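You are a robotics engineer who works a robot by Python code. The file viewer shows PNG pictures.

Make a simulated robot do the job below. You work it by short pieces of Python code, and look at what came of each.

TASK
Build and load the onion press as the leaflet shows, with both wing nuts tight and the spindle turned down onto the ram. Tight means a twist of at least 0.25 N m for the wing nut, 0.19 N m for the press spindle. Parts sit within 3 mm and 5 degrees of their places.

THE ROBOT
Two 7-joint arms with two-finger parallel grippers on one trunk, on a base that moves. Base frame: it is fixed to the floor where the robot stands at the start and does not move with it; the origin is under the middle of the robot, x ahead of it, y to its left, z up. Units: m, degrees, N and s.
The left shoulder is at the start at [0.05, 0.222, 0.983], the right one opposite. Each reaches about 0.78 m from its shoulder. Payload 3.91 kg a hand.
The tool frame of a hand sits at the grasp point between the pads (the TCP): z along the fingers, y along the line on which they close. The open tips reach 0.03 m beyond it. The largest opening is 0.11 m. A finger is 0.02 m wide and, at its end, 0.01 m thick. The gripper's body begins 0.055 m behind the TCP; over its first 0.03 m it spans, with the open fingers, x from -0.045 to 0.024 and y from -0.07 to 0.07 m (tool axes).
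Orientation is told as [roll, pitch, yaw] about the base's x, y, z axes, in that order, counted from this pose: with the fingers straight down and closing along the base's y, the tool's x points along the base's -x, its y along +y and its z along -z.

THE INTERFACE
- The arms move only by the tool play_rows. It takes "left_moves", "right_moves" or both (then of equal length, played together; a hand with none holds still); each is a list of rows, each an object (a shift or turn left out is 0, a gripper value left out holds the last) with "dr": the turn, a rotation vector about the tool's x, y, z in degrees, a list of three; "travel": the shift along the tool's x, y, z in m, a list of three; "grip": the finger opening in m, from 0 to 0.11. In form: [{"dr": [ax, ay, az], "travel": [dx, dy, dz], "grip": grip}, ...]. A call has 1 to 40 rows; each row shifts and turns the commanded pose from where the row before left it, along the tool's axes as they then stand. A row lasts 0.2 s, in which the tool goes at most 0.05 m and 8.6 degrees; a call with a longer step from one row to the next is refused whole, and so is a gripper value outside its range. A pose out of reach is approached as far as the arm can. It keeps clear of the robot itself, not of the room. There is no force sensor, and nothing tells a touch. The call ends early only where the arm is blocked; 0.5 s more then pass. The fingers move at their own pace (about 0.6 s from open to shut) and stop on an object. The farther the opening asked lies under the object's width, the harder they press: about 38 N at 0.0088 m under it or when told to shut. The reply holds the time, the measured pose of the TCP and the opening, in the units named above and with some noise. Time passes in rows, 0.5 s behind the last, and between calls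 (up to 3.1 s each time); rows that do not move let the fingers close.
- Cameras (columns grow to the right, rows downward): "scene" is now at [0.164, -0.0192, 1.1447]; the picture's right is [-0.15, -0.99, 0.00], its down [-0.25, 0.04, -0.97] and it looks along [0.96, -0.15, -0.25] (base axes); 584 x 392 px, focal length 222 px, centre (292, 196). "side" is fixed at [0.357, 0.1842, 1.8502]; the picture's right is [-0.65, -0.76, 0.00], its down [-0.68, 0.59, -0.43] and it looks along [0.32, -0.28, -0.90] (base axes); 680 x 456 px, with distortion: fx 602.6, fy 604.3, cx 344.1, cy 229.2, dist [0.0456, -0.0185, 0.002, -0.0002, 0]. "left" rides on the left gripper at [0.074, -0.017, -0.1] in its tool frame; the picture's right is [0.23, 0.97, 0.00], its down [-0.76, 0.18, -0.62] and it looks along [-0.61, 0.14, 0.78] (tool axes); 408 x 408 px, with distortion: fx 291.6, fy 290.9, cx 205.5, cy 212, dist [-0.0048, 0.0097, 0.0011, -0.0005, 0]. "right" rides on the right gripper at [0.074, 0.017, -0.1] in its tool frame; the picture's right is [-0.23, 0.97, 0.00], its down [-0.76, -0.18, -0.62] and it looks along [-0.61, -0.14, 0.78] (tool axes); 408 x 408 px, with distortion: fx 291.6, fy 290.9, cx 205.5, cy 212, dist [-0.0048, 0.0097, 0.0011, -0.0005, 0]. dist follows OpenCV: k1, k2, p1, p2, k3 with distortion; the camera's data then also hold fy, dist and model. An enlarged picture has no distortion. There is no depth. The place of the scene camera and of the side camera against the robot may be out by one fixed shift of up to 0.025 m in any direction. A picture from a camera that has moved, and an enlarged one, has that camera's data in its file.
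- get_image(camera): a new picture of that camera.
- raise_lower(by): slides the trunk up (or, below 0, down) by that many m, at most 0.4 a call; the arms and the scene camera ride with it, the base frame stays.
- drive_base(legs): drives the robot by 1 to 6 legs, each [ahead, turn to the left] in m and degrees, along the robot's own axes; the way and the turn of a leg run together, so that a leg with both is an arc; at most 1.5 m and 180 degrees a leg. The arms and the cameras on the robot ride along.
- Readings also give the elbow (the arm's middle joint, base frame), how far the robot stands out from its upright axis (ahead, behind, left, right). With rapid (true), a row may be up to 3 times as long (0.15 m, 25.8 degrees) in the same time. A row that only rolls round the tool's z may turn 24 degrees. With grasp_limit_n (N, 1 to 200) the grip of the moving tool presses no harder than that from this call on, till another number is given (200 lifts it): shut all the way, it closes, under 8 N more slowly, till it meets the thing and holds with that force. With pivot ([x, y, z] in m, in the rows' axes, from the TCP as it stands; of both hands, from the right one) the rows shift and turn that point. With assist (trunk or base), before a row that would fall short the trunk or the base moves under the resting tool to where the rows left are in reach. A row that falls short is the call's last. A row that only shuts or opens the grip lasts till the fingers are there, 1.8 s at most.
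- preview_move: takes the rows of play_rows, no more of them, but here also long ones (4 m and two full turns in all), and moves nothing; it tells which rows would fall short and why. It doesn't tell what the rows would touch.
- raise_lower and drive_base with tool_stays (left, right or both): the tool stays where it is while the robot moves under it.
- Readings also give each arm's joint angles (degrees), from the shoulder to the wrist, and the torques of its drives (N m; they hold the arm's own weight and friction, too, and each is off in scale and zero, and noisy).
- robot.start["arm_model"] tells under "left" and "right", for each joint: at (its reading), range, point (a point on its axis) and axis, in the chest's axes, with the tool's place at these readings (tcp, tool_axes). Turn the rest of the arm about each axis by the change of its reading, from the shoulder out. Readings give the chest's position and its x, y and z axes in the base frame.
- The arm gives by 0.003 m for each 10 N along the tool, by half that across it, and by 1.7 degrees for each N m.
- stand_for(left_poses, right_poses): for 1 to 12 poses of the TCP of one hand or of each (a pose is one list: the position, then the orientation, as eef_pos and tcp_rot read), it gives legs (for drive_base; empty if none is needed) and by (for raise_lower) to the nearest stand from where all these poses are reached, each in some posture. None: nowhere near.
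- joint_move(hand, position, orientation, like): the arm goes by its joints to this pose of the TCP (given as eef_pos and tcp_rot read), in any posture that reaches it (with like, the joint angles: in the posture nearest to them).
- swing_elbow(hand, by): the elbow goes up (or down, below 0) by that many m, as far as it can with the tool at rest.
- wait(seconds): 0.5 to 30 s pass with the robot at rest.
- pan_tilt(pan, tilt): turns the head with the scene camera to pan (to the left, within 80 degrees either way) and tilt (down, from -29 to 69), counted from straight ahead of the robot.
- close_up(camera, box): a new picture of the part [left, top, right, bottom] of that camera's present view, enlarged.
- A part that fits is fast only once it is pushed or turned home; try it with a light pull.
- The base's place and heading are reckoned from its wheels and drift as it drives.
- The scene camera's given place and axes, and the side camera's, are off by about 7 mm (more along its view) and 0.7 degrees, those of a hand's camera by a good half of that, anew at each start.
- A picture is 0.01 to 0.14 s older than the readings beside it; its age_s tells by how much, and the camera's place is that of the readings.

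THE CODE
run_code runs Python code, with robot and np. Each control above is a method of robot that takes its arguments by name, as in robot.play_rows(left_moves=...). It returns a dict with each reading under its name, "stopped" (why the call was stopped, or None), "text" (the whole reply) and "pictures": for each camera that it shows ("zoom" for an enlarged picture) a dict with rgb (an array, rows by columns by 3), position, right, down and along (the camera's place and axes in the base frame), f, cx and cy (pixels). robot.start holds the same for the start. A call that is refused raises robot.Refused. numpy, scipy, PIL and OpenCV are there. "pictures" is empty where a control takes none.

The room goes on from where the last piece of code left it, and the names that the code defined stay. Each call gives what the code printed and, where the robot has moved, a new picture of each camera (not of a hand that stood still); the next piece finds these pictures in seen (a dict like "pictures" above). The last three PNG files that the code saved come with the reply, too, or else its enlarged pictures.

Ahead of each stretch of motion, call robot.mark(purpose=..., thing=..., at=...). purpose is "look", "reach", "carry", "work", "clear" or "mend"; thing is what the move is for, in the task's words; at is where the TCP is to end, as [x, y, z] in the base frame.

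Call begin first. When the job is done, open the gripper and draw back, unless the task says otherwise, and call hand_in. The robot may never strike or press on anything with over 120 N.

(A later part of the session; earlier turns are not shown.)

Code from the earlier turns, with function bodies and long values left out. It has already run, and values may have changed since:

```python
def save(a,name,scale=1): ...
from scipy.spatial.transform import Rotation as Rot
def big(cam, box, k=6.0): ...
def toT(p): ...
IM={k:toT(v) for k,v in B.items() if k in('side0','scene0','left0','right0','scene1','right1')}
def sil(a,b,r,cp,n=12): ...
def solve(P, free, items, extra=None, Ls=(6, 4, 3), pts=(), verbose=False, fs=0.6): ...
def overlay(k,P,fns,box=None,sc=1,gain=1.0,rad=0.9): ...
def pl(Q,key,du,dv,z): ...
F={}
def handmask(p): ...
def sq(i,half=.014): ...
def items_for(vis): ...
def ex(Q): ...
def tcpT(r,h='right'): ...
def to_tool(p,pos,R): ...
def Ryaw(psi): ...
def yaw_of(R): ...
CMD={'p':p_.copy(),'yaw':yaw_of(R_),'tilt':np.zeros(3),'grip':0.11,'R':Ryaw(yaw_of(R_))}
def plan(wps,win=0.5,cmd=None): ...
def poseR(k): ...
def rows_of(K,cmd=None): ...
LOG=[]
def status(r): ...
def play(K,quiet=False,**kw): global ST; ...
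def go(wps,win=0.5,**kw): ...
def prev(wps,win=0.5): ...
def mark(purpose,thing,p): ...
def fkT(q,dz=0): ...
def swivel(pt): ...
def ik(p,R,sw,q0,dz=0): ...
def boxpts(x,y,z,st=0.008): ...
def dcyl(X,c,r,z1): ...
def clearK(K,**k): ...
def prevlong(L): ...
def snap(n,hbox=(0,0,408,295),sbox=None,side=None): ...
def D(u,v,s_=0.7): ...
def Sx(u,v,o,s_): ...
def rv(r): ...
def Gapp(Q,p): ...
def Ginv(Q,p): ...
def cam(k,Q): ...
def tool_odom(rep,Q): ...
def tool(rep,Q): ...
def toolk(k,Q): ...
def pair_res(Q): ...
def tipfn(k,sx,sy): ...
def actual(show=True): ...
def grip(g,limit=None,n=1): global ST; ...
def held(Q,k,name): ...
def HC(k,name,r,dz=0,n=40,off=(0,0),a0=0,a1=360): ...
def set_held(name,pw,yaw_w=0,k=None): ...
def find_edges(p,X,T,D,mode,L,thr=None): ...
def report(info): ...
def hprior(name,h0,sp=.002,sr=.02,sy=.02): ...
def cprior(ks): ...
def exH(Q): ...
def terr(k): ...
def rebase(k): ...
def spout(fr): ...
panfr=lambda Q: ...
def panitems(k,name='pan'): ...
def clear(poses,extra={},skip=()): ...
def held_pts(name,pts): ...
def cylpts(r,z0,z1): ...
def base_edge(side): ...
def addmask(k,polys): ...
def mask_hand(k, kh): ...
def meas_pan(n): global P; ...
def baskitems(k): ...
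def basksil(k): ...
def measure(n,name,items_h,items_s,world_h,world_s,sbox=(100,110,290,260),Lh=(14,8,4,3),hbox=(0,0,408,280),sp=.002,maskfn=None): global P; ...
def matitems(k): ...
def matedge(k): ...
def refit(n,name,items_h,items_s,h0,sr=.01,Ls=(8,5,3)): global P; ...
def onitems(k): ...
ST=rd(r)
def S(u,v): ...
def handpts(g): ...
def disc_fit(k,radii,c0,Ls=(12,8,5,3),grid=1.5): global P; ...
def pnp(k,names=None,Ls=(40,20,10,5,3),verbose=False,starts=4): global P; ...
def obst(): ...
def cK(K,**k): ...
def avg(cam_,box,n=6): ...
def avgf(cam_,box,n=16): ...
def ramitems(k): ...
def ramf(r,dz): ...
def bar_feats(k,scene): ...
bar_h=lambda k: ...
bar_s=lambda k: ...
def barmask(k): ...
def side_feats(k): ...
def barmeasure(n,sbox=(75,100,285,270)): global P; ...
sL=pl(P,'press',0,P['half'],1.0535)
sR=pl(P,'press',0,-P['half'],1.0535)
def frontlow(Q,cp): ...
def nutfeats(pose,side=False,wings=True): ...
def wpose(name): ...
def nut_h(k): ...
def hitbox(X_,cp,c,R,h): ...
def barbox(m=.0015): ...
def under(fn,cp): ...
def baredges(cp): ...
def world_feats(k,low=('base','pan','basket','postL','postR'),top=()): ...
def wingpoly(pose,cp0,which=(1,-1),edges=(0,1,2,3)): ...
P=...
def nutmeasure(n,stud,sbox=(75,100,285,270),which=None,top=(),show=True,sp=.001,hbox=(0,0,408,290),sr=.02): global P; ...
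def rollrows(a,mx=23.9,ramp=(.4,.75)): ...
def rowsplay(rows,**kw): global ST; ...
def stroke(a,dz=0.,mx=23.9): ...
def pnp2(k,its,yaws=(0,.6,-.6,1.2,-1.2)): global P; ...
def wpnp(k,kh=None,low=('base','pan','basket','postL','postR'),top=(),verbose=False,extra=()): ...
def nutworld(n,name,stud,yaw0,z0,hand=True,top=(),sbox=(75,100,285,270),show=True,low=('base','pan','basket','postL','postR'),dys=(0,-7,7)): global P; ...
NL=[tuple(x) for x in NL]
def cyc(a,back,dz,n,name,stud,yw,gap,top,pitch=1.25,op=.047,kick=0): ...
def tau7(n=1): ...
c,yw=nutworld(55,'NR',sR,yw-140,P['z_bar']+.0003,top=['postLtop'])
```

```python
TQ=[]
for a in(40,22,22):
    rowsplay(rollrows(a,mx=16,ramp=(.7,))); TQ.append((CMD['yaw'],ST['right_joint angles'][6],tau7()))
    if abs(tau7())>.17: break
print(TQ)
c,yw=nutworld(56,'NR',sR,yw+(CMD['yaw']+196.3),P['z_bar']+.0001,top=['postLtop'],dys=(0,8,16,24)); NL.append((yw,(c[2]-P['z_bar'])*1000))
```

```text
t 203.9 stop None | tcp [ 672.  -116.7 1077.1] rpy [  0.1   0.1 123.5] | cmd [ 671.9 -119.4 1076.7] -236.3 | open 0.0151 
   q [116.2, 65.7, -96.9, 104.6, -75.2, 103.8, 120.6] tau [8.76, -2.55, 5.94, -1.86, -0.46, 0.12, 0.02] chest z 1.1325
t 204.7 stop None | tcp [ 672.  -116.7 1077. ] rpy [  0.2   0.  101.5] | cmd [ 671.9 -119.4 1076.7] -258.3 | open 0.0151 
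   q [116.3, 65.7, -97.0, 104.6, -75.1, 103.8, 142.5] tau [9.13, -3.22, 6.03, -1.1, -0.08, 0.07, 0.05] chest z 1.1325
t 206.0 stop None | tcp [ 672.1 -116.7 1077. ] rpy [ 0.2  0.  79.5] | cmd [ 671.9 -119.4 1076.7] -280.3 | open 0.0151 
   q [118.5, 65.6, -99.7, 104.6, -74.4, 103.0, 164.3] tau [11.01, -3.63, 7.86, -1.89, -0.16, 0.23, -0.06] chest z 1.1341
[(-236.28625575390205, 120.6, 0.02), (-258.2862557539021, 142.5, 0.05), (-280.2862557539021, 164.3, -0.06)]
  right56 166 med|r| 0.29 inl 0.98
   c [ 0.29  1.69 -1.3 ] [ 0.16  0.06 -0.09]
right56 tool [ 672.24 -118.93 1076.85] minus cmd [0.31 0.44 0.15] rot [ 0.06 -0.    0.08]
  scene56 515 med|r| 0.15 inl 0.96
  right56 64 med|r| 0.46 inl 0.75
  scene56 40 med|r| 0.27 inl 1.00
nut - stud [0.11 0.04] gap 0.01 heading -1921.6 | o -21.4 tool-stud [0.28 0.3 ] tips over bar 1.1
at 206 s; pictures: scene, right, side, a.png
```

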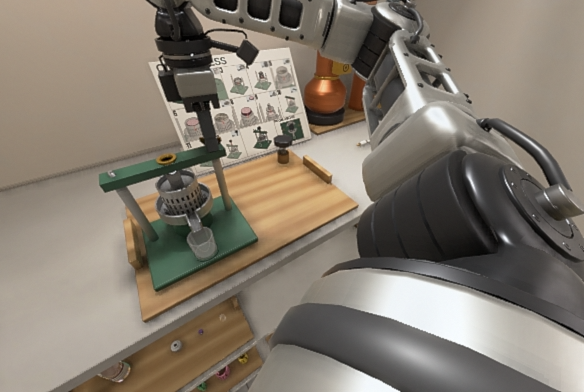

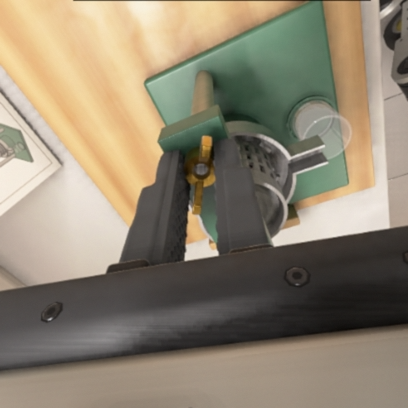

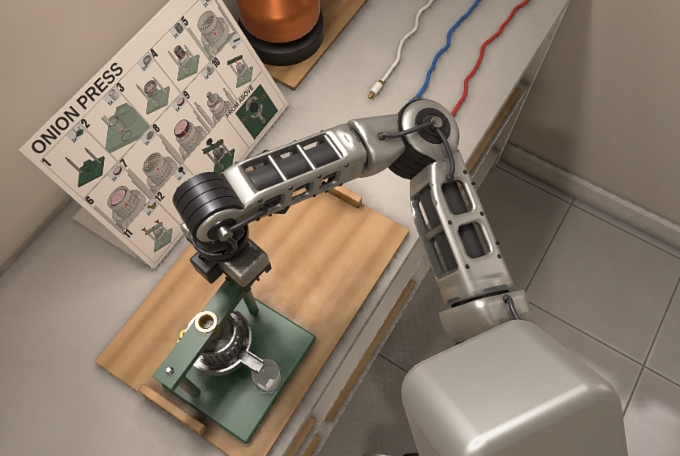

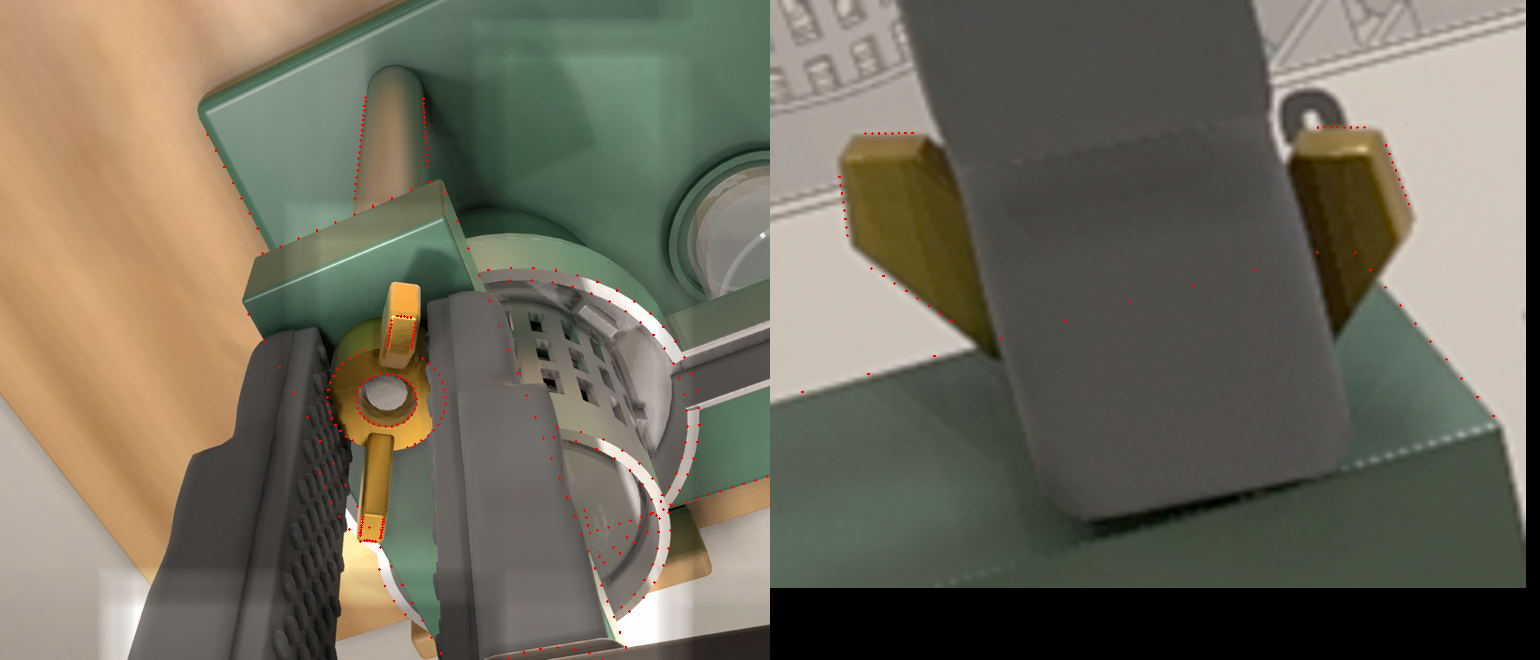

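```python
rowsplay([{'grip':.047}]+stroke(-172,-.0006),grasp_limit_n=200)
y0=CMD['yaw']; TQ=[]
for i in range(6):
    rowsplay(([{'grip':0.0}] if i==0 else [])+rollrows(18,mx=10,ramp=(1,)),grasp_limit_n=30); TQ.append((CMD['yaw'],ST['right_joint angles'][6],tau7()))
    if abs(tau7())>.15: break
print(TQ)
c,yw=nutworld(57,'NR',sR,yw+(CMD['yaw']-y0),P['z_bar'],top=['postLtop'],dys=(0,8,16,24)); NL.append((yw,(c[2]-P['z_bar'])*1000))
```

```text
t 209.6 stop None | tcp [ 673.3 -119.6 1077.8] rpy [   0.2   -0.2 -108.5] | cmd [ 671.9 -119.4 1077.3] -108.3 | open 0.0471 
   q [112.4, 65.8, -91.8, 104.4, -76.2, 105.8, -7.2] tau [8.54, -2.14, 5.91, -0.68, -0.09, -0.08, -0.01] chest z 1.1312
t 211.4 stop None | tcp [ 673.2 -117.9 1076.7] rpy [  -0.1   -0.2 -126.2] | cmd [ 671.9 -119.4 1077.3] -126.3 | open 0.0155 
   q [112.4, 65.8, -91.8, 104.3, -76.0, 105.9, 10.5] tau [9.75, -2.08, 6.85, -2.19, -0.64, 0.13, 0.15] chest z 1.1312
t 212.1 stop None | tcp [ 673.2 -117.9 1076.7] rpy [  -0.3   -0.2 -144.2] | cmd [ 671.9 -119.4 1077.3] -144.3 | open 0.0156 
   q [112.3, 65.8, -91.7, 104.3, -75.9, 105.7, 28.3] tau [9.92, -2.82, 6.89, -2.54, -0.68, -0.17, 0.22] chest z 1.1312
[(-126.28645575390203, 10.5, 0.15), (-144.28645575390203, 28.3, 0.22)]
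  right57 181 med|r| 0.42 inl 0.98
   c [ 1.54  0.74 -1.75] [0.09 0.3  1.08]
right57 tool [ 671.85 -119.57 1077.25] minus cmd [-0.08 -0.2  -0.05] rot [-0.37 -0.3   1.7 ]
  scene57 511 med|r| 0.16 inl 0.96
  right57 75 med|r| 0.71 inl 0.73
  scene57 36 med|r| 0.25 inl 0.97
nut - stud [ 0.08 -0.02] gap -0.21 heading -1955.4 | o -12.8 tool-stud [-0.11 -0.34] tips over bar 1.5
at 212 s; pictures: scene, right, side, a.png
```

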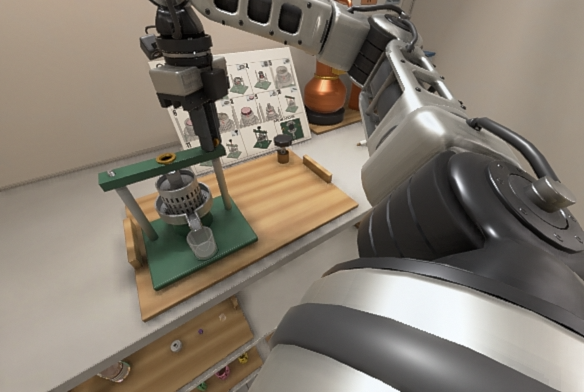

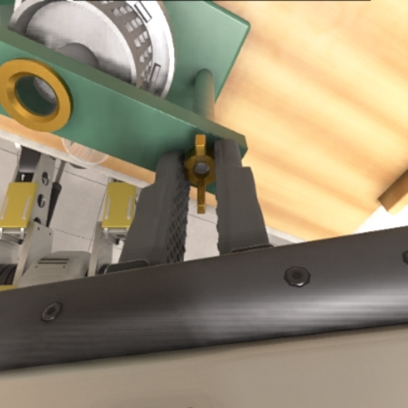

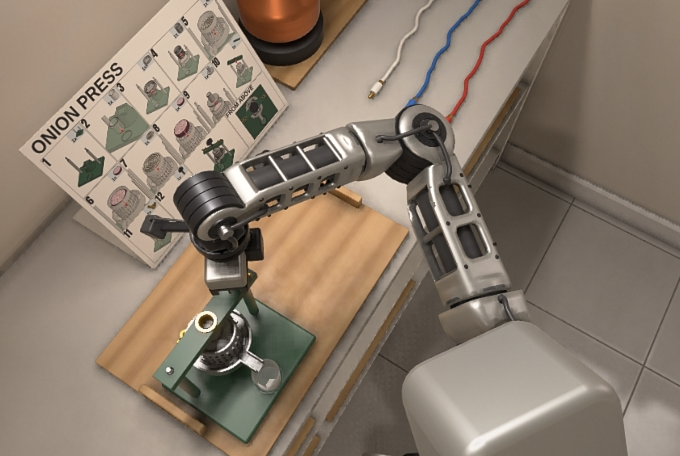

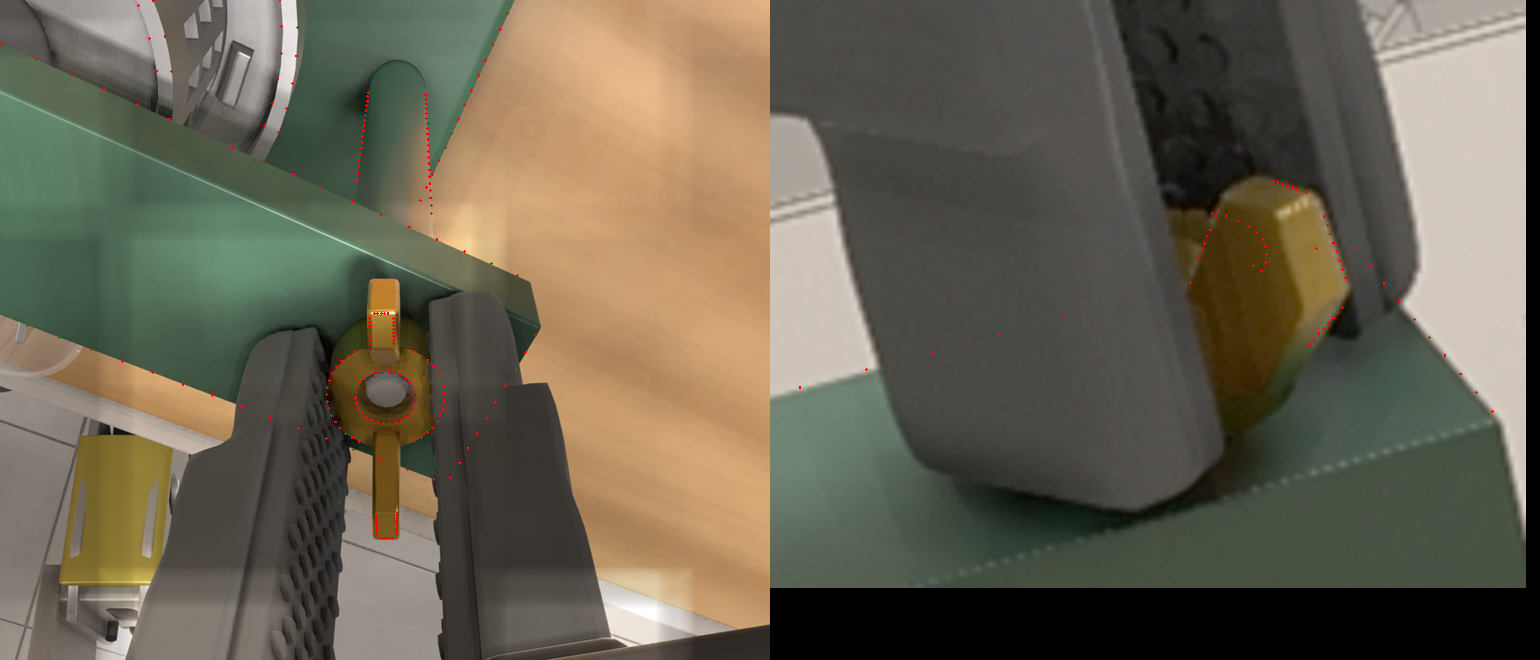

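```python
y0=CMD['yaw']
for i in range(3):
    rowsplay(rollrows(18,mx=10,ramp=(1,))); TQ.append((CMD['yaw'],ST['right_joint angles'][6],tau7()))
    if abs(tau7())>.43: break
print(TQ)
c,yw=nutworld(58,'NR',sR,yw+(CMD['yaw']-y0),P['z_bar'],top=['postLtop'],dys=(0,8,16,24,32)); NL.append((yw,(c[2]-P['z_bar'])*1000))
print(P['c_scene58'][:3]*1000,np.degrees(P['c_scene58'][3:]))
```

```text
t 212.8 stop None | tcp [ 673.7 -117.6 1076.7] rpy [  -0.2   -0.2 -162.3] | cmd [ 671.9 -119.4 1077.3] -162.3 | open 0.0159 
   q [114.6, 65.8, -94.5, 104.2, -75.3, 104.8, 46.3] tau [8.98, -2.66, 5.78, -2.18, -0.56, 0.26, 0.12] chest z 1.1307
t 213.5 stop None | tcp [ 673.6 -117.7 1076.8] rpy [  0.    0.1 179.3] | cmd [ 671.9 -119.4 1077.3] -180.3 | open 0.015 
   q [114.8, 65.8, -94.6, 104.4, -75.5, 104.7, 64.8] tau [9.37, -3.0, 6.49, -1.81, -0.29, 0.25, -0.03] chest z 1.1307
t 214.2 stop None | tcp [ 674.5 -118.1 1077.1] rpy [ -0.1   0.2 162.2] | cmd [ 671.9 -119.4 1077.3] -198.3 | open 0.015 
   q [114.8, 65.8, -94.6, 104.4, -75.5, 104.7, 82.0] tau [9.3, -2.99, 5.82, -1.57, -0.11, 0.03, 0.27] chest z 1.1307
[(-126.28645575390203, 10.5, 0.15), (-144.28645575390203, 28.3, 0.22), (-162.28645575390203, 46.3, 0.12), (-180.28645575390203, 64.8, -0.03), (-198.28645575390203, 82.0, 0.27)]
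  right58 259 med|r| 0.33 inl 0.95
   c [0.6  0.11 0.25] [0.24 0.28 0.73]
right58 tool [ 672.76 -119.39 1077.4 ] minus cmd [ 0.84 -0.01  0.09] rot [-0.14 -0.16  1.56]
  scene58 506 med|r| 0.16 inl 0.95
  right58 34 med|r| 0.50 inl 0.91
  scene58 90 med|r| 0.26 inl 0.87
nut - stud [ 0.13 -0.  ] gap -0.11 heading -1969.8 | o 27.0 tool-stud [ 0.81 -0.15] tips over bar 1.6
[-8.002  -7.041  14.4356] [-0.242   0.2446  0.2796]
at 214 s; pictures: scene, right, side, a.png
```

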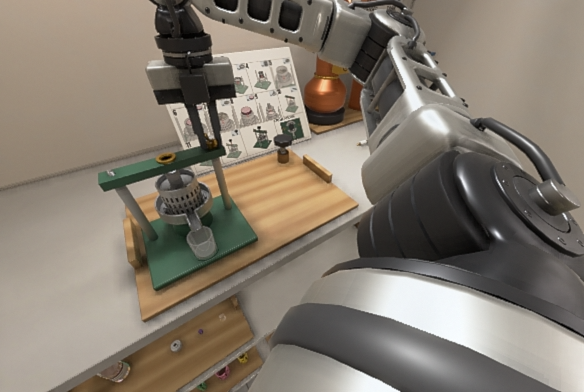

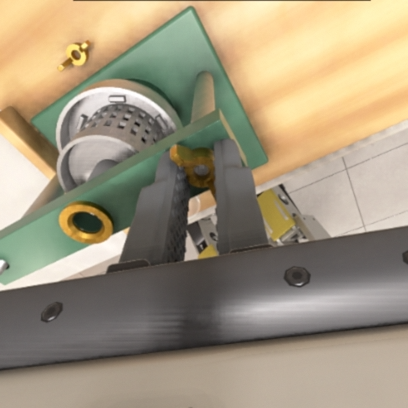

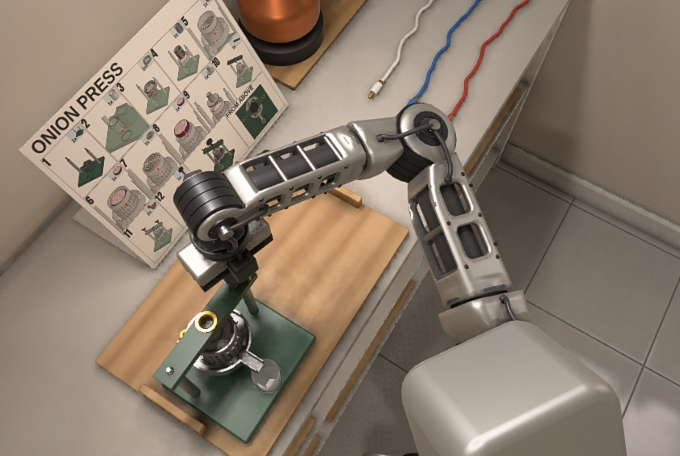

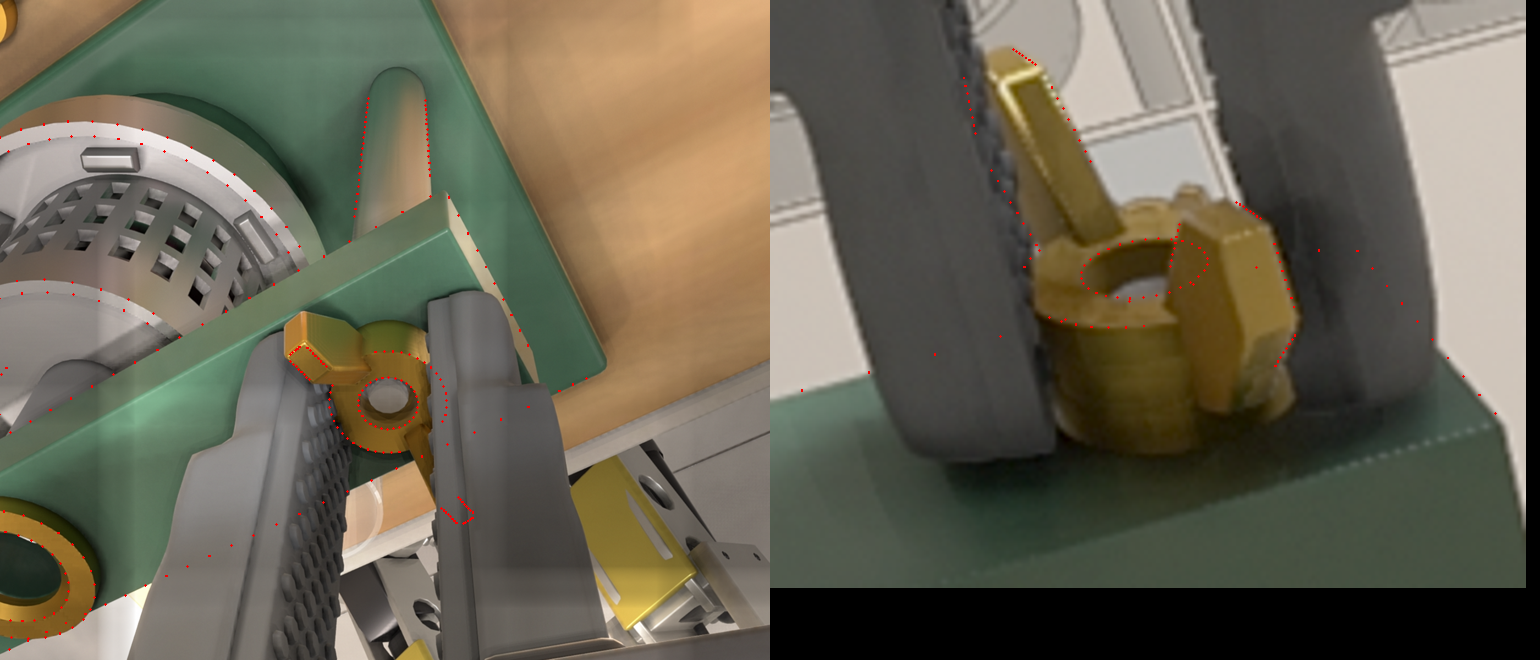

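```python
y0=CMD['yaw']
for i in range(2):
    rowsplay(rollrows(12,mx=7,ramp=(1,)),grasp_limit_n=200); TQ.append((CMD['yaw'],ST['right_joint angles'][6],tau7()))
    if abs(tau7())>.42: break
print(TQ)
c,yw=nutworld(59,'NR',sR,yw+(CMD['yaw']-y0),P['z_bar'],top=['postLtop'],dys=(0,6,12)); NL.append((yw,(c[2]-P['z_bar'])*1000))
print(P['c_scene59'][:3]*1000,np.degrees(P['c_scene59'][3:]))
```

```text
t 214.9 stop None | tcp [ 674.2 -118.1 1077.1] rpy [  0.    0.1 150. ] | cmd [ 671.9 -119.4 1077.3] -210.3 | open 0.0151 
   q [114.8, 65.8, -94.7, 104.4, -75.5, 104.8, 94.1] tau [9.3, -2.99, 5.9, -1.44, -0.13, 0.04, 0.3] chest z 1.1307
t 215.6 stop None | tcp [ 674.  -118.  1077.1] rpy [  0.    0.1 138.3] | cmd [ 671.9 -119.4 1077.3] -222.3 | open 0.0153 
   q [117.0, 65.5, -97.4, 104.4, -74.9, 104.0, 105.7] tau [8.69, -3.74, 6.12, -2.05, -0.13, -0.47, 0.34] chest z 1.1308
[(-126.28645575390203, 10.5, 0.15), (-144.28645575390203, 28.3, 0.22), (-162.28645575390203, 46.3, 0.12), (-180.28645575390203, 64.8, -0.03), (-198.28645575390203, 82.0, 0.27), (-210.28645575390203, 94.1, 0.3), (-222.28645575390203, 105.7, 0.34)]
  right59 202 med|r| 0.28 inl 0.96
   c [ 1.2   0.2  -0.32] [0.2  0.13 0.52]
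right59 tool [ 672.28 -119.29 1077.45] minus cmd [0.36 0.09 0.14] rot [-0.03 -0.06  1.41]
  scene59 505 med|r| 0.16 inl 0.96
  right59 36 med|r| 0.35 inl 0.97
  scene59 63 med|r| 0.52 inl 0.75
nut - stud [0.07 0.07] gap -0.10 heading -1990.5 | o 30.4 tool-stud [ 0.32 -0.06] tips over bar 1.7
[-7.9279 -6.6802 14.3567] [-0.2528  0.2483  0.2866]
at 216 s; pictures: scene, right, side, a.png
```

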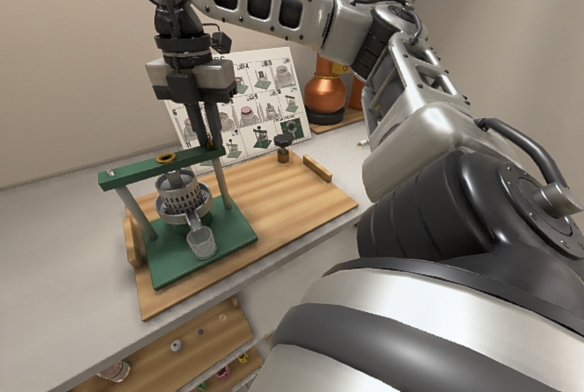

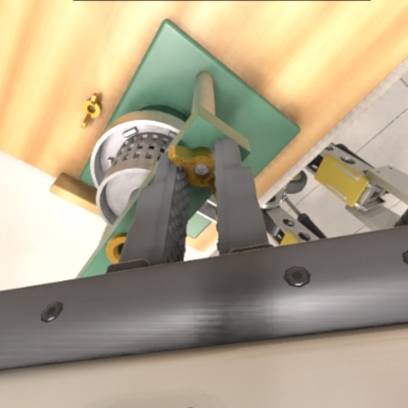

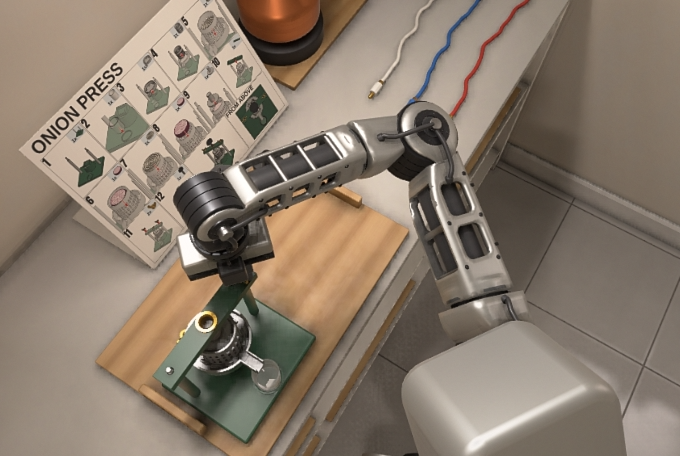

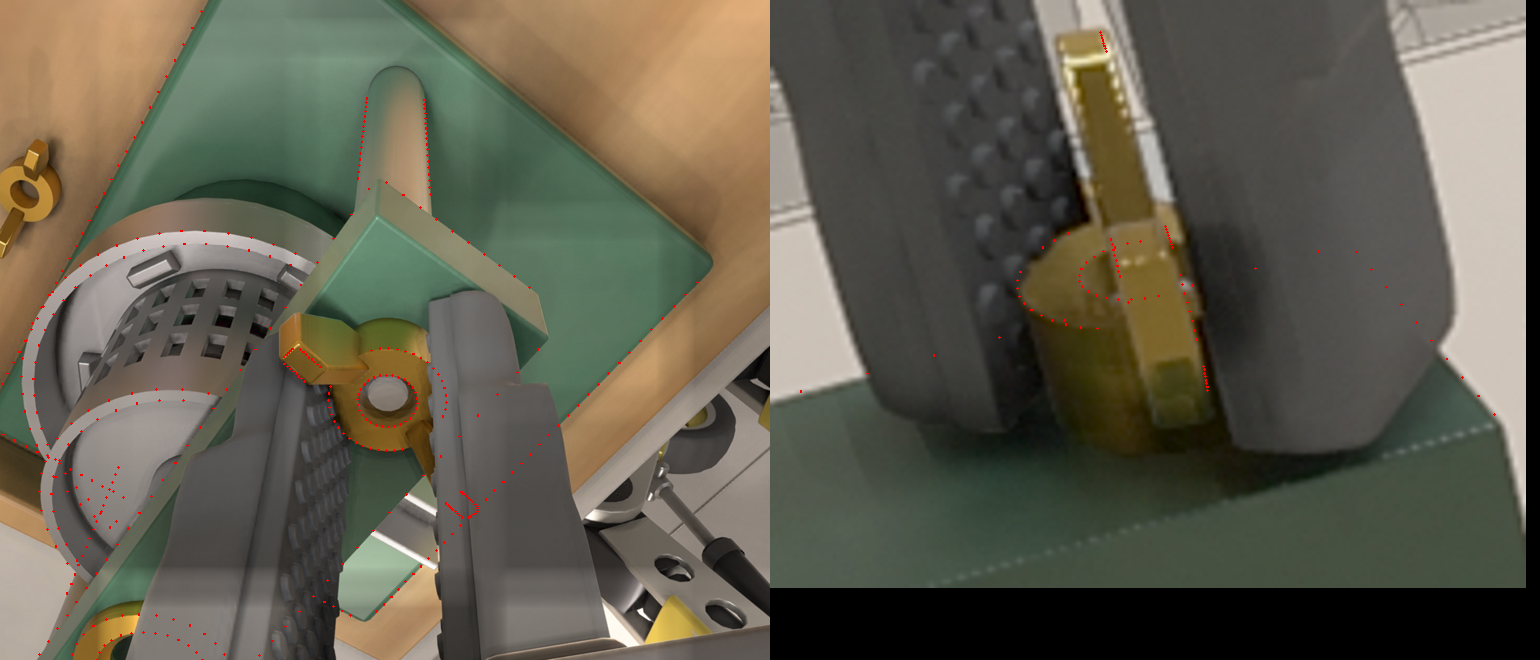

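```python
y0=CMD['yaw']
for i in range(2):
    rowsplay(rollrows(16,mx=8.5,ramp=(1,))); TQ.append((CMD['yaw'],ST['right_joint angles'][6],tau7()))
    if abs(tau7())>.44: break
print(TQ[-4:])
snap(60,hbox=(0,0,408,290),sbox=(75,100,285,270),side=(120,230,330,420))
c,yw=nutworld(60,'NR',sR,yw+(CMD['yaw']-y0),P['z_bar'],top=['postLtop'],dys=(0,6,12)); NL.append((yw,(c[2]-P['z_bar'])*1000))
print(P['c_scene60'][:3]*1000,np.degrees(P['c_scene60'][3:]))
def sideshift(k,k0='side42'):
    global P
    P['c_'+k]=P['c_'+k0].copy(); mask_hand(k,'right'+k[4:]); cp=cam(k,P)['position']; its=[(k,under(f,cp),m,w) for n_ in('base','postL','postR') for f,m,w in F[n_] if under(f,cp)]
    Q,info=solve(P,['press'],its,None,Ls=(8,5,3)); report(info); print('press shift',(Q['press']-P['press'])*[1000,1000,57.3]); return Q
sideshift('side42'); Q=sideshift('side60')
```

```text
t 216.3 stop None | tcp [ 674.  -118.  1077.1] rpy [  0.1   0.1 122.2] | cmd [ 671.9 -119.4 1077.3] -238.3 | open 0.0154 
   q [117.0, 65.6, -97.4, 104.3, -74.8, 104.0, 121.7] tau [9.37, -2.41, 5.89, -2.14, -0.53, 0.0, 0.42] chest z 1.1308
t 217.0 stop None | tcp [ 673.9 -118.1 1077.1] rpy [  0.2   0.2 106.5] | cmd [ 671.9 -119.4 1077.3] -254.3 | open 0.0157 
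   q [117.1, 65.6, -97.5, 104.2, -74.7, 104.0, 137.3] tau [9.51, -2.67, 5.88, -2.47, -0.56, 0.07, 0.5] chest z 1.1308
[(-210.28645575390203, 94.1, 0.3), (-222.28645575390203, 105.7, 0.34), (-238.28645575390203, 121.7, 0.42), (-254.28645575390203, 137.3, 0.5)]
  right60 113 med|r| 0.22 inl 0.99
   c [1.95 1.63 0.13] [ 0.27 -0.02  0.91]
right60 tool [ 672.11 -119.38 1077.41] minus cmd [ 0.19 -0.    0.11] rot [ 0.04 -0.14  2.2 ]
  scene60 501 med|r| 0.15 inl 0.97
  right60 39 med|r| 0.34 inl 0.92
  scene60 34 med|r| 0.21 inl 0.76
nut - stud [-0.03  0.03] gap -0.16 heading -2022.2 | o 29.9 tool-stud [ 0.16 -0.15] tips over bar 1.7
[-8.121  -6.9563 14.4817] [-0.2422  0.2456  0.2816]
  side42 122 med|r| 0.08 inl 0.99
press shift [ 0.0164 -0.0106  0.0442]
  side60 122 med|r| 0.07 inl 1.00
press shift [ 0.0655 -0.0362  0.0065]
at 217 s; pictures: scene, right, side, a.png
```

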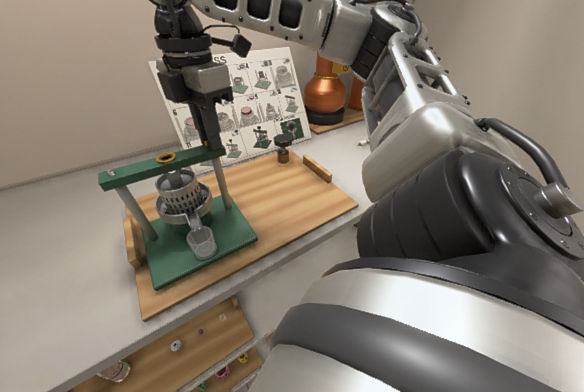

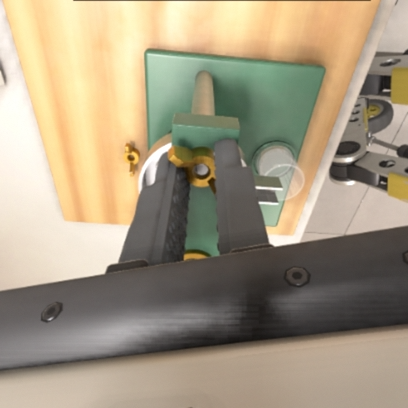

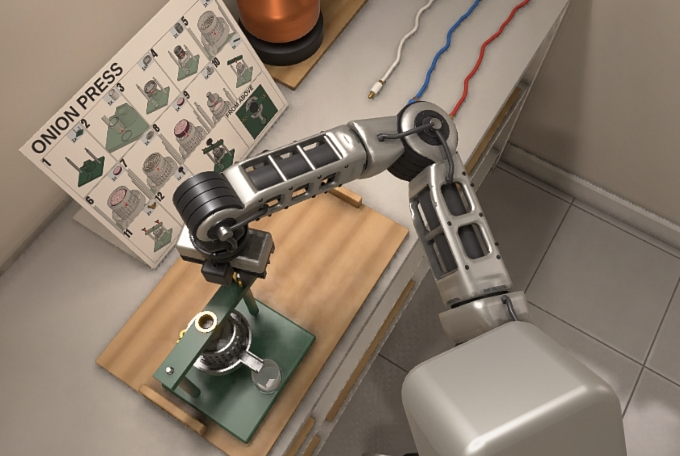

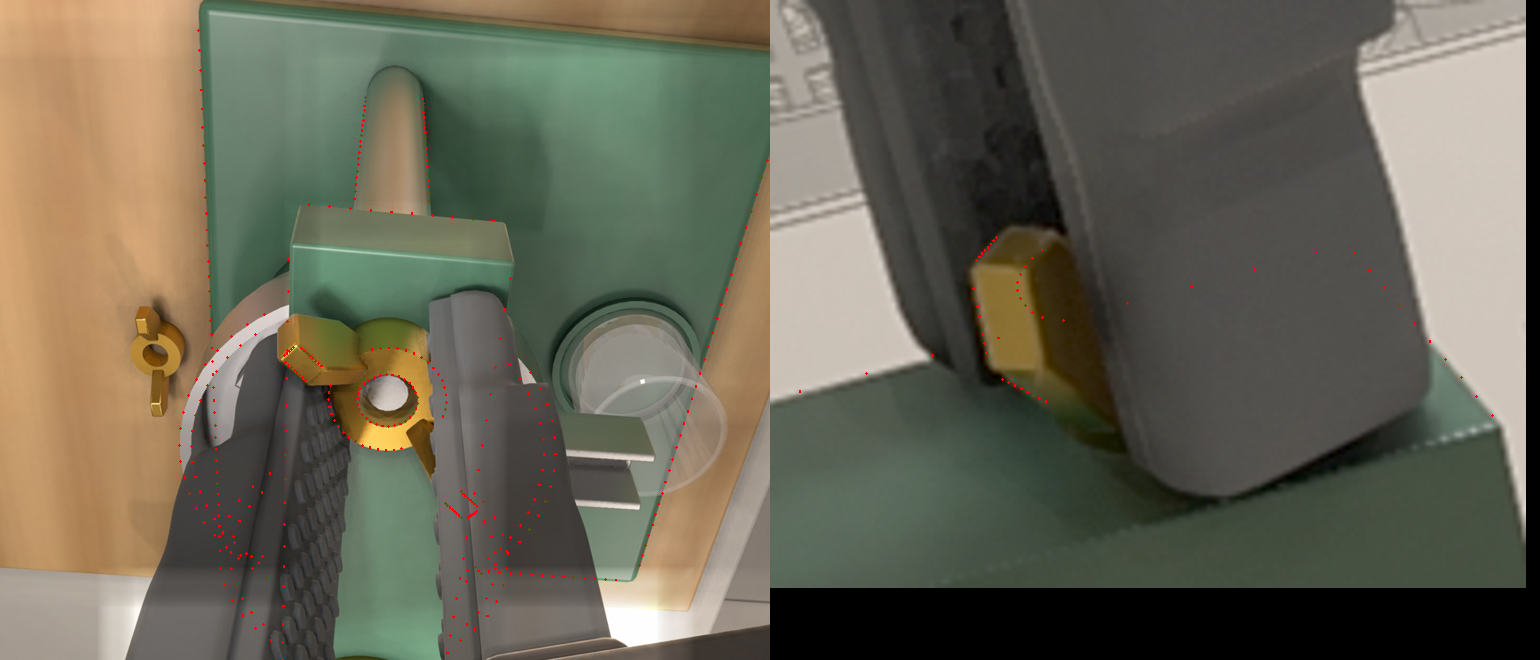

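```python
print({k:v for k,v in ST.items() if 'elbow' in k})
k='sceneH'; IM[k]=toT(big('scene',(130,0,270,160))); P['c_'+k]=P['c_scene60'].copy()
p,R=toolk('right60',P)
def wire(x,y,z):
    L=[]
    for a in x:
        for b in y: L+=[[a,b,c] for c in np.linspace(*z,14)]
        for c in z: L+=[[a,b,c] for b in np.linspace(*y,14)]
    for b in y:
        for c in z: L+=[[a,b,c] for a in np.linspace(*x,14)]
    return np.array(L)
W1=np.vstack([wire((-.024,.024),(-.058,.058),(-.105,-.055)),wire((-.045,-.02),(-.018,.018),(-.105,-.057))])
save(overlay(k,P,[p+W1@R.T],sc=1.2,gain=1.5),'a.png')
```

```text
{'left_elbow': [0.0462, 0.439, 1.3717], 'right_elbow': [0.616, -0.1847, 1.1934]}
at 217 s; pictures: a.png
```

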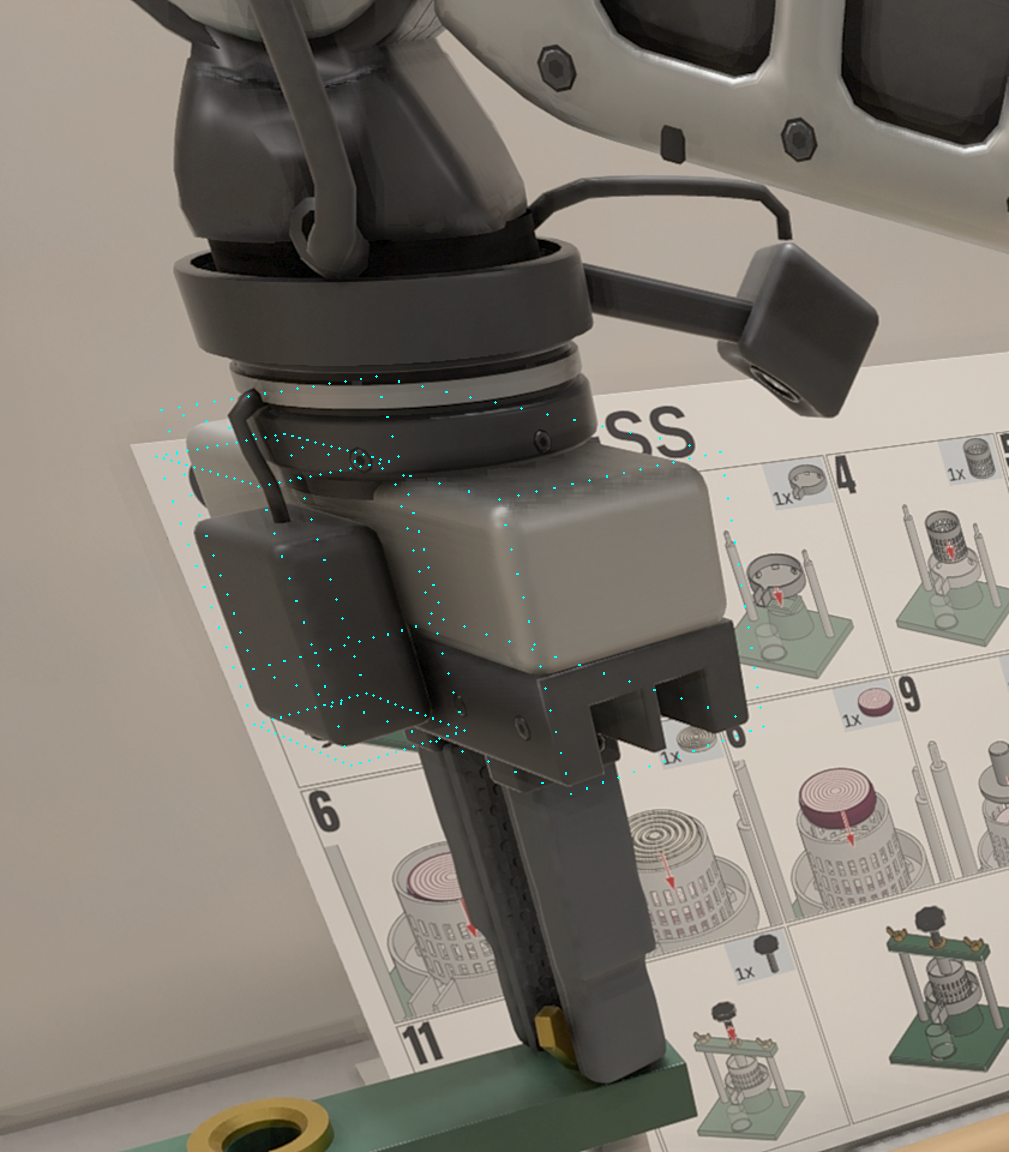

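```python
q0=np.array(ST['right_joint angles']); pp,RR,ax,pt=fkT(q0); print(pp,toolk('right60',P)[0]); print(pt.round(3)); sw0=swivel(pt); print('swivel',sw0)
nA=P['NA'][:3].copy(); hA=np.degrees(P['NA'][5]); print(nA,hA)
yA=hA-270; ux=np.array([np.cos(np.radians(hA-90)),np.sin(np.radians(hA-90)),0])
pg=nA+ux*.006+[0,0,.038]
def segd(x,a,b): t=np.clip((x-a)@(b-a)/((b-a)@(b-a)),0,1); return np.linalg.norm(x-a-t*(b-a))
obs=[pl(P,'bar',x,y,1.046) for x in(-.016,.016) for y in np.linspace(-.096,.096,25)]+[sR+[x,y,.013] for x in(-.015,.015) for y in(-.015,.015)]+[sL]
for dsw in(-10,0,10,20):
    q,cst=ik(pg,Ryaw(yA),sw0+dsw,q0); pp,RR,ax,pt=fkT(q)
    print(dsw,q.round(0),round(cst,3),'elbow',pt[3].round(3),'wrist',pt[5].round(3),'forearm axis to press %.0f mm'%(1000*min(segd(o,pt[3],pt[5]) for o in obs)))
def poseclear(p,R,g):
    return {k:v for k,v in clear([(p,R,g)]).items() if not k.startswith('bar') or v<15}
print(poseclear(pg,Ryaw(yA),.05))
for off,lean in((.006,0),(.005,2),(.004,3),(.003,4),(0,6)):
    t=np.cross([0,0,1],ux)*lean; Rg=Rot.from_rotvec(np.radians(t)).as_matrix()@Ryaw(yA); pg_=nA+[0,0,.0127]-Rg@[-off,0,.0255]
    print(off,lean,pg_*1000,poseclear(pg_,Rg,.05))
```

```text
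[ 0.673  -0.1192  1.0792] [ 0.6721 -0.1194  1.0774]
[[ 0.284 -0.112  1.133]
 [ 0.31  -0.171  1.133]
 [ 0.373 -0.232  1.15 ]
 [ 0.533 -0.36   1.195]
 [ 0.589 -0.289  1.222]
 [ 0.673 -0.119  1.269]
 [ 0.673 -0.119  1.214]]
swivel 92.43243415507573
[ 0.7473 -0.0282  0.8712] 94.30505910846996
-10 [  92.   46. -100.   82.  -87.   82.   56.] 0.0 elbow [ 0.593 -0.265  1.139] wrist [ 0.753 -0.028  1.099] forearm axis to press 48 mm
0 [ 83.  46. -86.  82. -95.  89.  56.] 0.0 elbow [ 0.592 -0.267  1.108] wrist [ 0.753 -0.028  1.099] forearm axis to press 37 mm
10 [  74.   45.  -72.   82. -102.   95.   55.] 0.0 elbow [ 0.588 -0.264  1.078] wrist [ 0.753 -0.028  1.099] forearm axis to press 24 mm
20 [  66.   42.  -58.   82. -110.  102.   53.] 0.0 elbow [ 0.584 -0.255  1.048] wrist [ 0.753 -0.028  1.099] forearm axis to press 14 mm
{'pan': 6, 'basket': 2}
0.006 0 [753.266  -27.7492 909.3872] {'pan': 6, 'basket': 2}
0.005 2 [753.1533 -27.7577 909.1972] {'pan': 7, 'basket': 4}
0.004 3 [752.597  -27.7996 909.1429] {'pan': 8, 'basket': 5}
0.003 4 [752.041  -27.8415 909.1158] {'pan': 9, 'basket': 5}
0 6 [749.9409 -27.9996 909.2475] {'pan': 10, 'basket': 5}
at 217 s; pictures: none, as the robot has not moved
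```

```python
print([j['range'] for j in robot.start['arm_model']['right']['joints']] if 'joints' in robot.start['arm_model']['right'] else robot.start['arm_model']['right'])
t=np.cross([0,0,1],ux)*3; Rg=Rot.from_rotvec(np.radians(t)).as_matrix()@Ryaw(yA); pg_=nA+[0,0,.0127]-Rg@[-.004,0,.0255]
def fclear(pt,ax): 
    a=pt[5]; d=pt[4]-pt[5]; d/=np.linalg.norm(d); return 1000*min(segd(o,a,a+d*.29) for o in obs)
for dz in(0,.05,.1,.15):
  for dsw in(-10,0,10):
    q,cst=ik(pg_,Rg,sw0+dsw,q0,dz); pp,RR,ax,pt=fkT(q,dz)
    print(dz,dsw,q.round(0),round(cst,3),'elbow',pt[3].round(3),'wrist',pt[5].round(3),'forearm axis to press %.0f mm'%fclear(pt,ax))
pp,RR,ax,pt=fkT(q0); d=pt[4]-pt[5]; d/=np.linalg.norm(d)
k='sceneH2'; IM[k]=toT(big('scene',(120,0,440,110))); P['c_'+k]=P['c_scene60'].copy(); cp=cam(k,P)['position']
a=overlay(k,P,[sil(pt[5],pt[5]+d*.29,r_,cp,29)[0] for r_ in(.001,.03,.04,.05)],sc=.75,gain=1.3)
k='sideH2'; IM[k]=toT(big('side',(160,80,480,300))); P['c_'+k]=P['c_side42'].copy(); cp=cam(k,P)['position']
b=overlay(k,P,[sil(pt[5],pt[5]+d*.29,r_,cp,29)[0] for r_ in(.001,.03,.04,.05)],sc=.6)
save(a,'a.png'); save(b,'b.png')
# swivel seen so far
for c_,s_ in LOG[-45::3]: print(np.round(c_['p'],3),round(c_['yaw']),round(swivel(fkT(np.array(s_['right_joint angles']))[3]),1),s_['right_joint angles'])
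```

```text
{'at': [162.41, 18.59, -118.14, 70.12, -26.93, 115.16, -131.49], 'range': [[-66.0, 170.0], [-23.0, 147.0], [-147.0, 147.0], [2.0, 144.0], [-164.0, 164.0], [-115.0, 115.0], [-172.0, 172.0]], 'point': [[0.05, -0.1578, 0.0], [0.05, -0.2222, 0.0], [0.0756, -0.2507, 0.0807], [0.146, -0.3004, 0.2714], [0.203, -0.2497, 0.3267], [0.3205, -0.117, 0.41], [0.3205, -0.117, 0.355]], 'axis': [[0.0, -1.0, 0.0], [0.9532, 0.0, -0.3023], [0.2865, -0.3189, 0.9035], [-0.7951, 0.447, 0.4099], [0.6001, 0.6776, 0.4252], [-0.7486, 0.663, 0.0], [0.0, 0.0, -1.0]], 'slides': [False, False, False, False, False, False, False], 'tcp': [0.3205, -0.117, 0.22], 'tool_axes': [[-1.0, 0.0007, 0.0], [0.0007, 1.0, 0.0], [0.0, 0.0, -1.0]]}
0 -10 [  92.   45. -100.   79.  -84.   84.   54.] 0.0 elbow [ 0.595 -0.259  1.138] wrist [ 0.763 -0.027  1.099] forearm axis to press 51 mm
0 0 [ 83.  45. -86.  79. -92.  90.  54.] 0.0 elbow [ 0.594 -0.261  1.108] wrist [ 0.763 -0.027  1.099] forearm axis to press 37 mm
0 10 [  75.   44.  -72.   79. -100.   97.   53.] 0.0 elbow [ 0.59  -0.258  1.079] wrist [ 0.763 -0.027  1.099] forearm axis to press 22 mm
0.05 -10 [ 85.  44. -99.  77. -88.  79.  53.] 0.0 elbow [ 0.596 -0.254  1.162] wrist [ 0.763 -0.027  1.099] forearm axis to press 59 mm
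0.05 0 [ 77.  44. -85.  77. -96.  86.  53.] 0.0 elbow [ 0.592 -0.257  1.133] wrist [ 0.763 -0.027  1.099] forearm axis to press 47 mm
0.05 10 [  69.   43.  -72.   77. -104.   92.   52.] 0.0 elbow [ 0.586 -0.255  1.104] wrist [ 0.763 -0.027  1.099] forearm axis to press 33 mm
0.1 -10 [ 79.  42. -98.  73. -91.  75.  52.] 0.0 elbow [ 0.595 -0.246  1.185] wrist [ 0.763 -0.027  1.099] forearm axis to press 65 mm
0.1 0 [ 71.  42. -84.  73. -99.  81.  51.] 0.0 elbow [ 0.588 -0.249  1.158] wrist [ 0.763 -0.027  1.099] forearm axis to press 56 mm
0.1 10 [  63.   41.  -71.   73. -107.   87.   50.] 0.0 elbow [ 0.58  -0.248  1.131] wrist [ 0.763 -0.027  1.099] forearm axis to press 44 mm
0.15 -10 [ 72.  39. -97.  67. -94.  70.  49.] 0.0 elbow [ 0.592 -0.233  1.207] wrist [ 0.763 -0.027  1.099] forearm axis to press 71 mm
0.15 0 [  65.   39.  -84.   67. -102.   76.   49.] 0.0 elbow [ 0.584 -0.237  1.183] wrist [ 0.763 -0.027  1.099] forearm axis to press 63 mm
0.15 10 [  59.   38.  -71.   67. -110.   81.   47.] 0.0 elbow [ 0.574 -0.237  1.16 ] wrist [ 0.763 -0.027  1.099] forearm axis to press 53 mm
[ 0.672 -0.042  1.035] -125 95.5 [97.1, 54.3, -82.2, 103.0, -82.9, 102.1, 19.1]
[ 0.824 -0.193  0.95 ] -90 91.1 [89.3, 58.5, -88.3, 65.3, -90.6, 91.0, -58.8]
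[ 0.822 -0.191  0.934] -90 90.5 [87.2, 58.6, -88.0, 66.2, -91.0, 89.2, -58.0]
[ 0.673 -0.04   1.08 ] -91 90.2 [111.0, 52.6, -92.0, 99.6, -74.7, 102.3, -16.7]
[ 0.672 -0.041  1.095] -91 91.3 [111.8, 52.1, -90.5, 98.3, -73.8, 104.3, -17.3]
[ 0.786 -0.255  0.903] -97 82.8 [90.2, 71.0, -99.2, 76.3, -87.7, 81.3, -53.7]
[ 0.672 -0.119  1.082] 45 98.7 [106.4, 65.5, -83.3, 104.0, -77.5, 109.2, -159.2]
[ 0.672 -0.119  1.08 ] -280 91.5 [119.5, 65.4, -99.9, 104.2, -74.0, 103.5, 164.0]
[ 0.672 -0.119  1.08 ] -40 97.1 [108.7, 65.8, -86.6, 104.5, -77.2, 107.6, -74.6]
[ 0.672 -0.119  1.078] -280 91.5 [118.7, 65.6, -99.6, 104.6, -74.4, 103.0, 164.2]
[ 0.672 -0.119  1.077] -56 95.9 [110.8, 65.9, -89.5, 104.6, -76.7, 106.4, -58.8]
[ 0.672 -0.119  1.077] -258 92.5 [116.3, 65.7, -97.0, 104.6, -75.1, 103.8, 142.5]
[ 0.672 -0.119  1.077] -126 94.8 [112.4, 65.8, -91.8, 104.3, -76.0, 105.9, 10.5]
[ 0.672 -0.119  1.077] -180 93.7 [114.8, 65.8, -94.6, 104.4, -75.5, 104.7, 64.8]
[ 0.672 -0.119  1.077] -222 92.4 [117.0, 65.5, -97.4, 104.4, -74.9, 104.0, 105.7]
at 217 s; pictures: a.png, b.png
```

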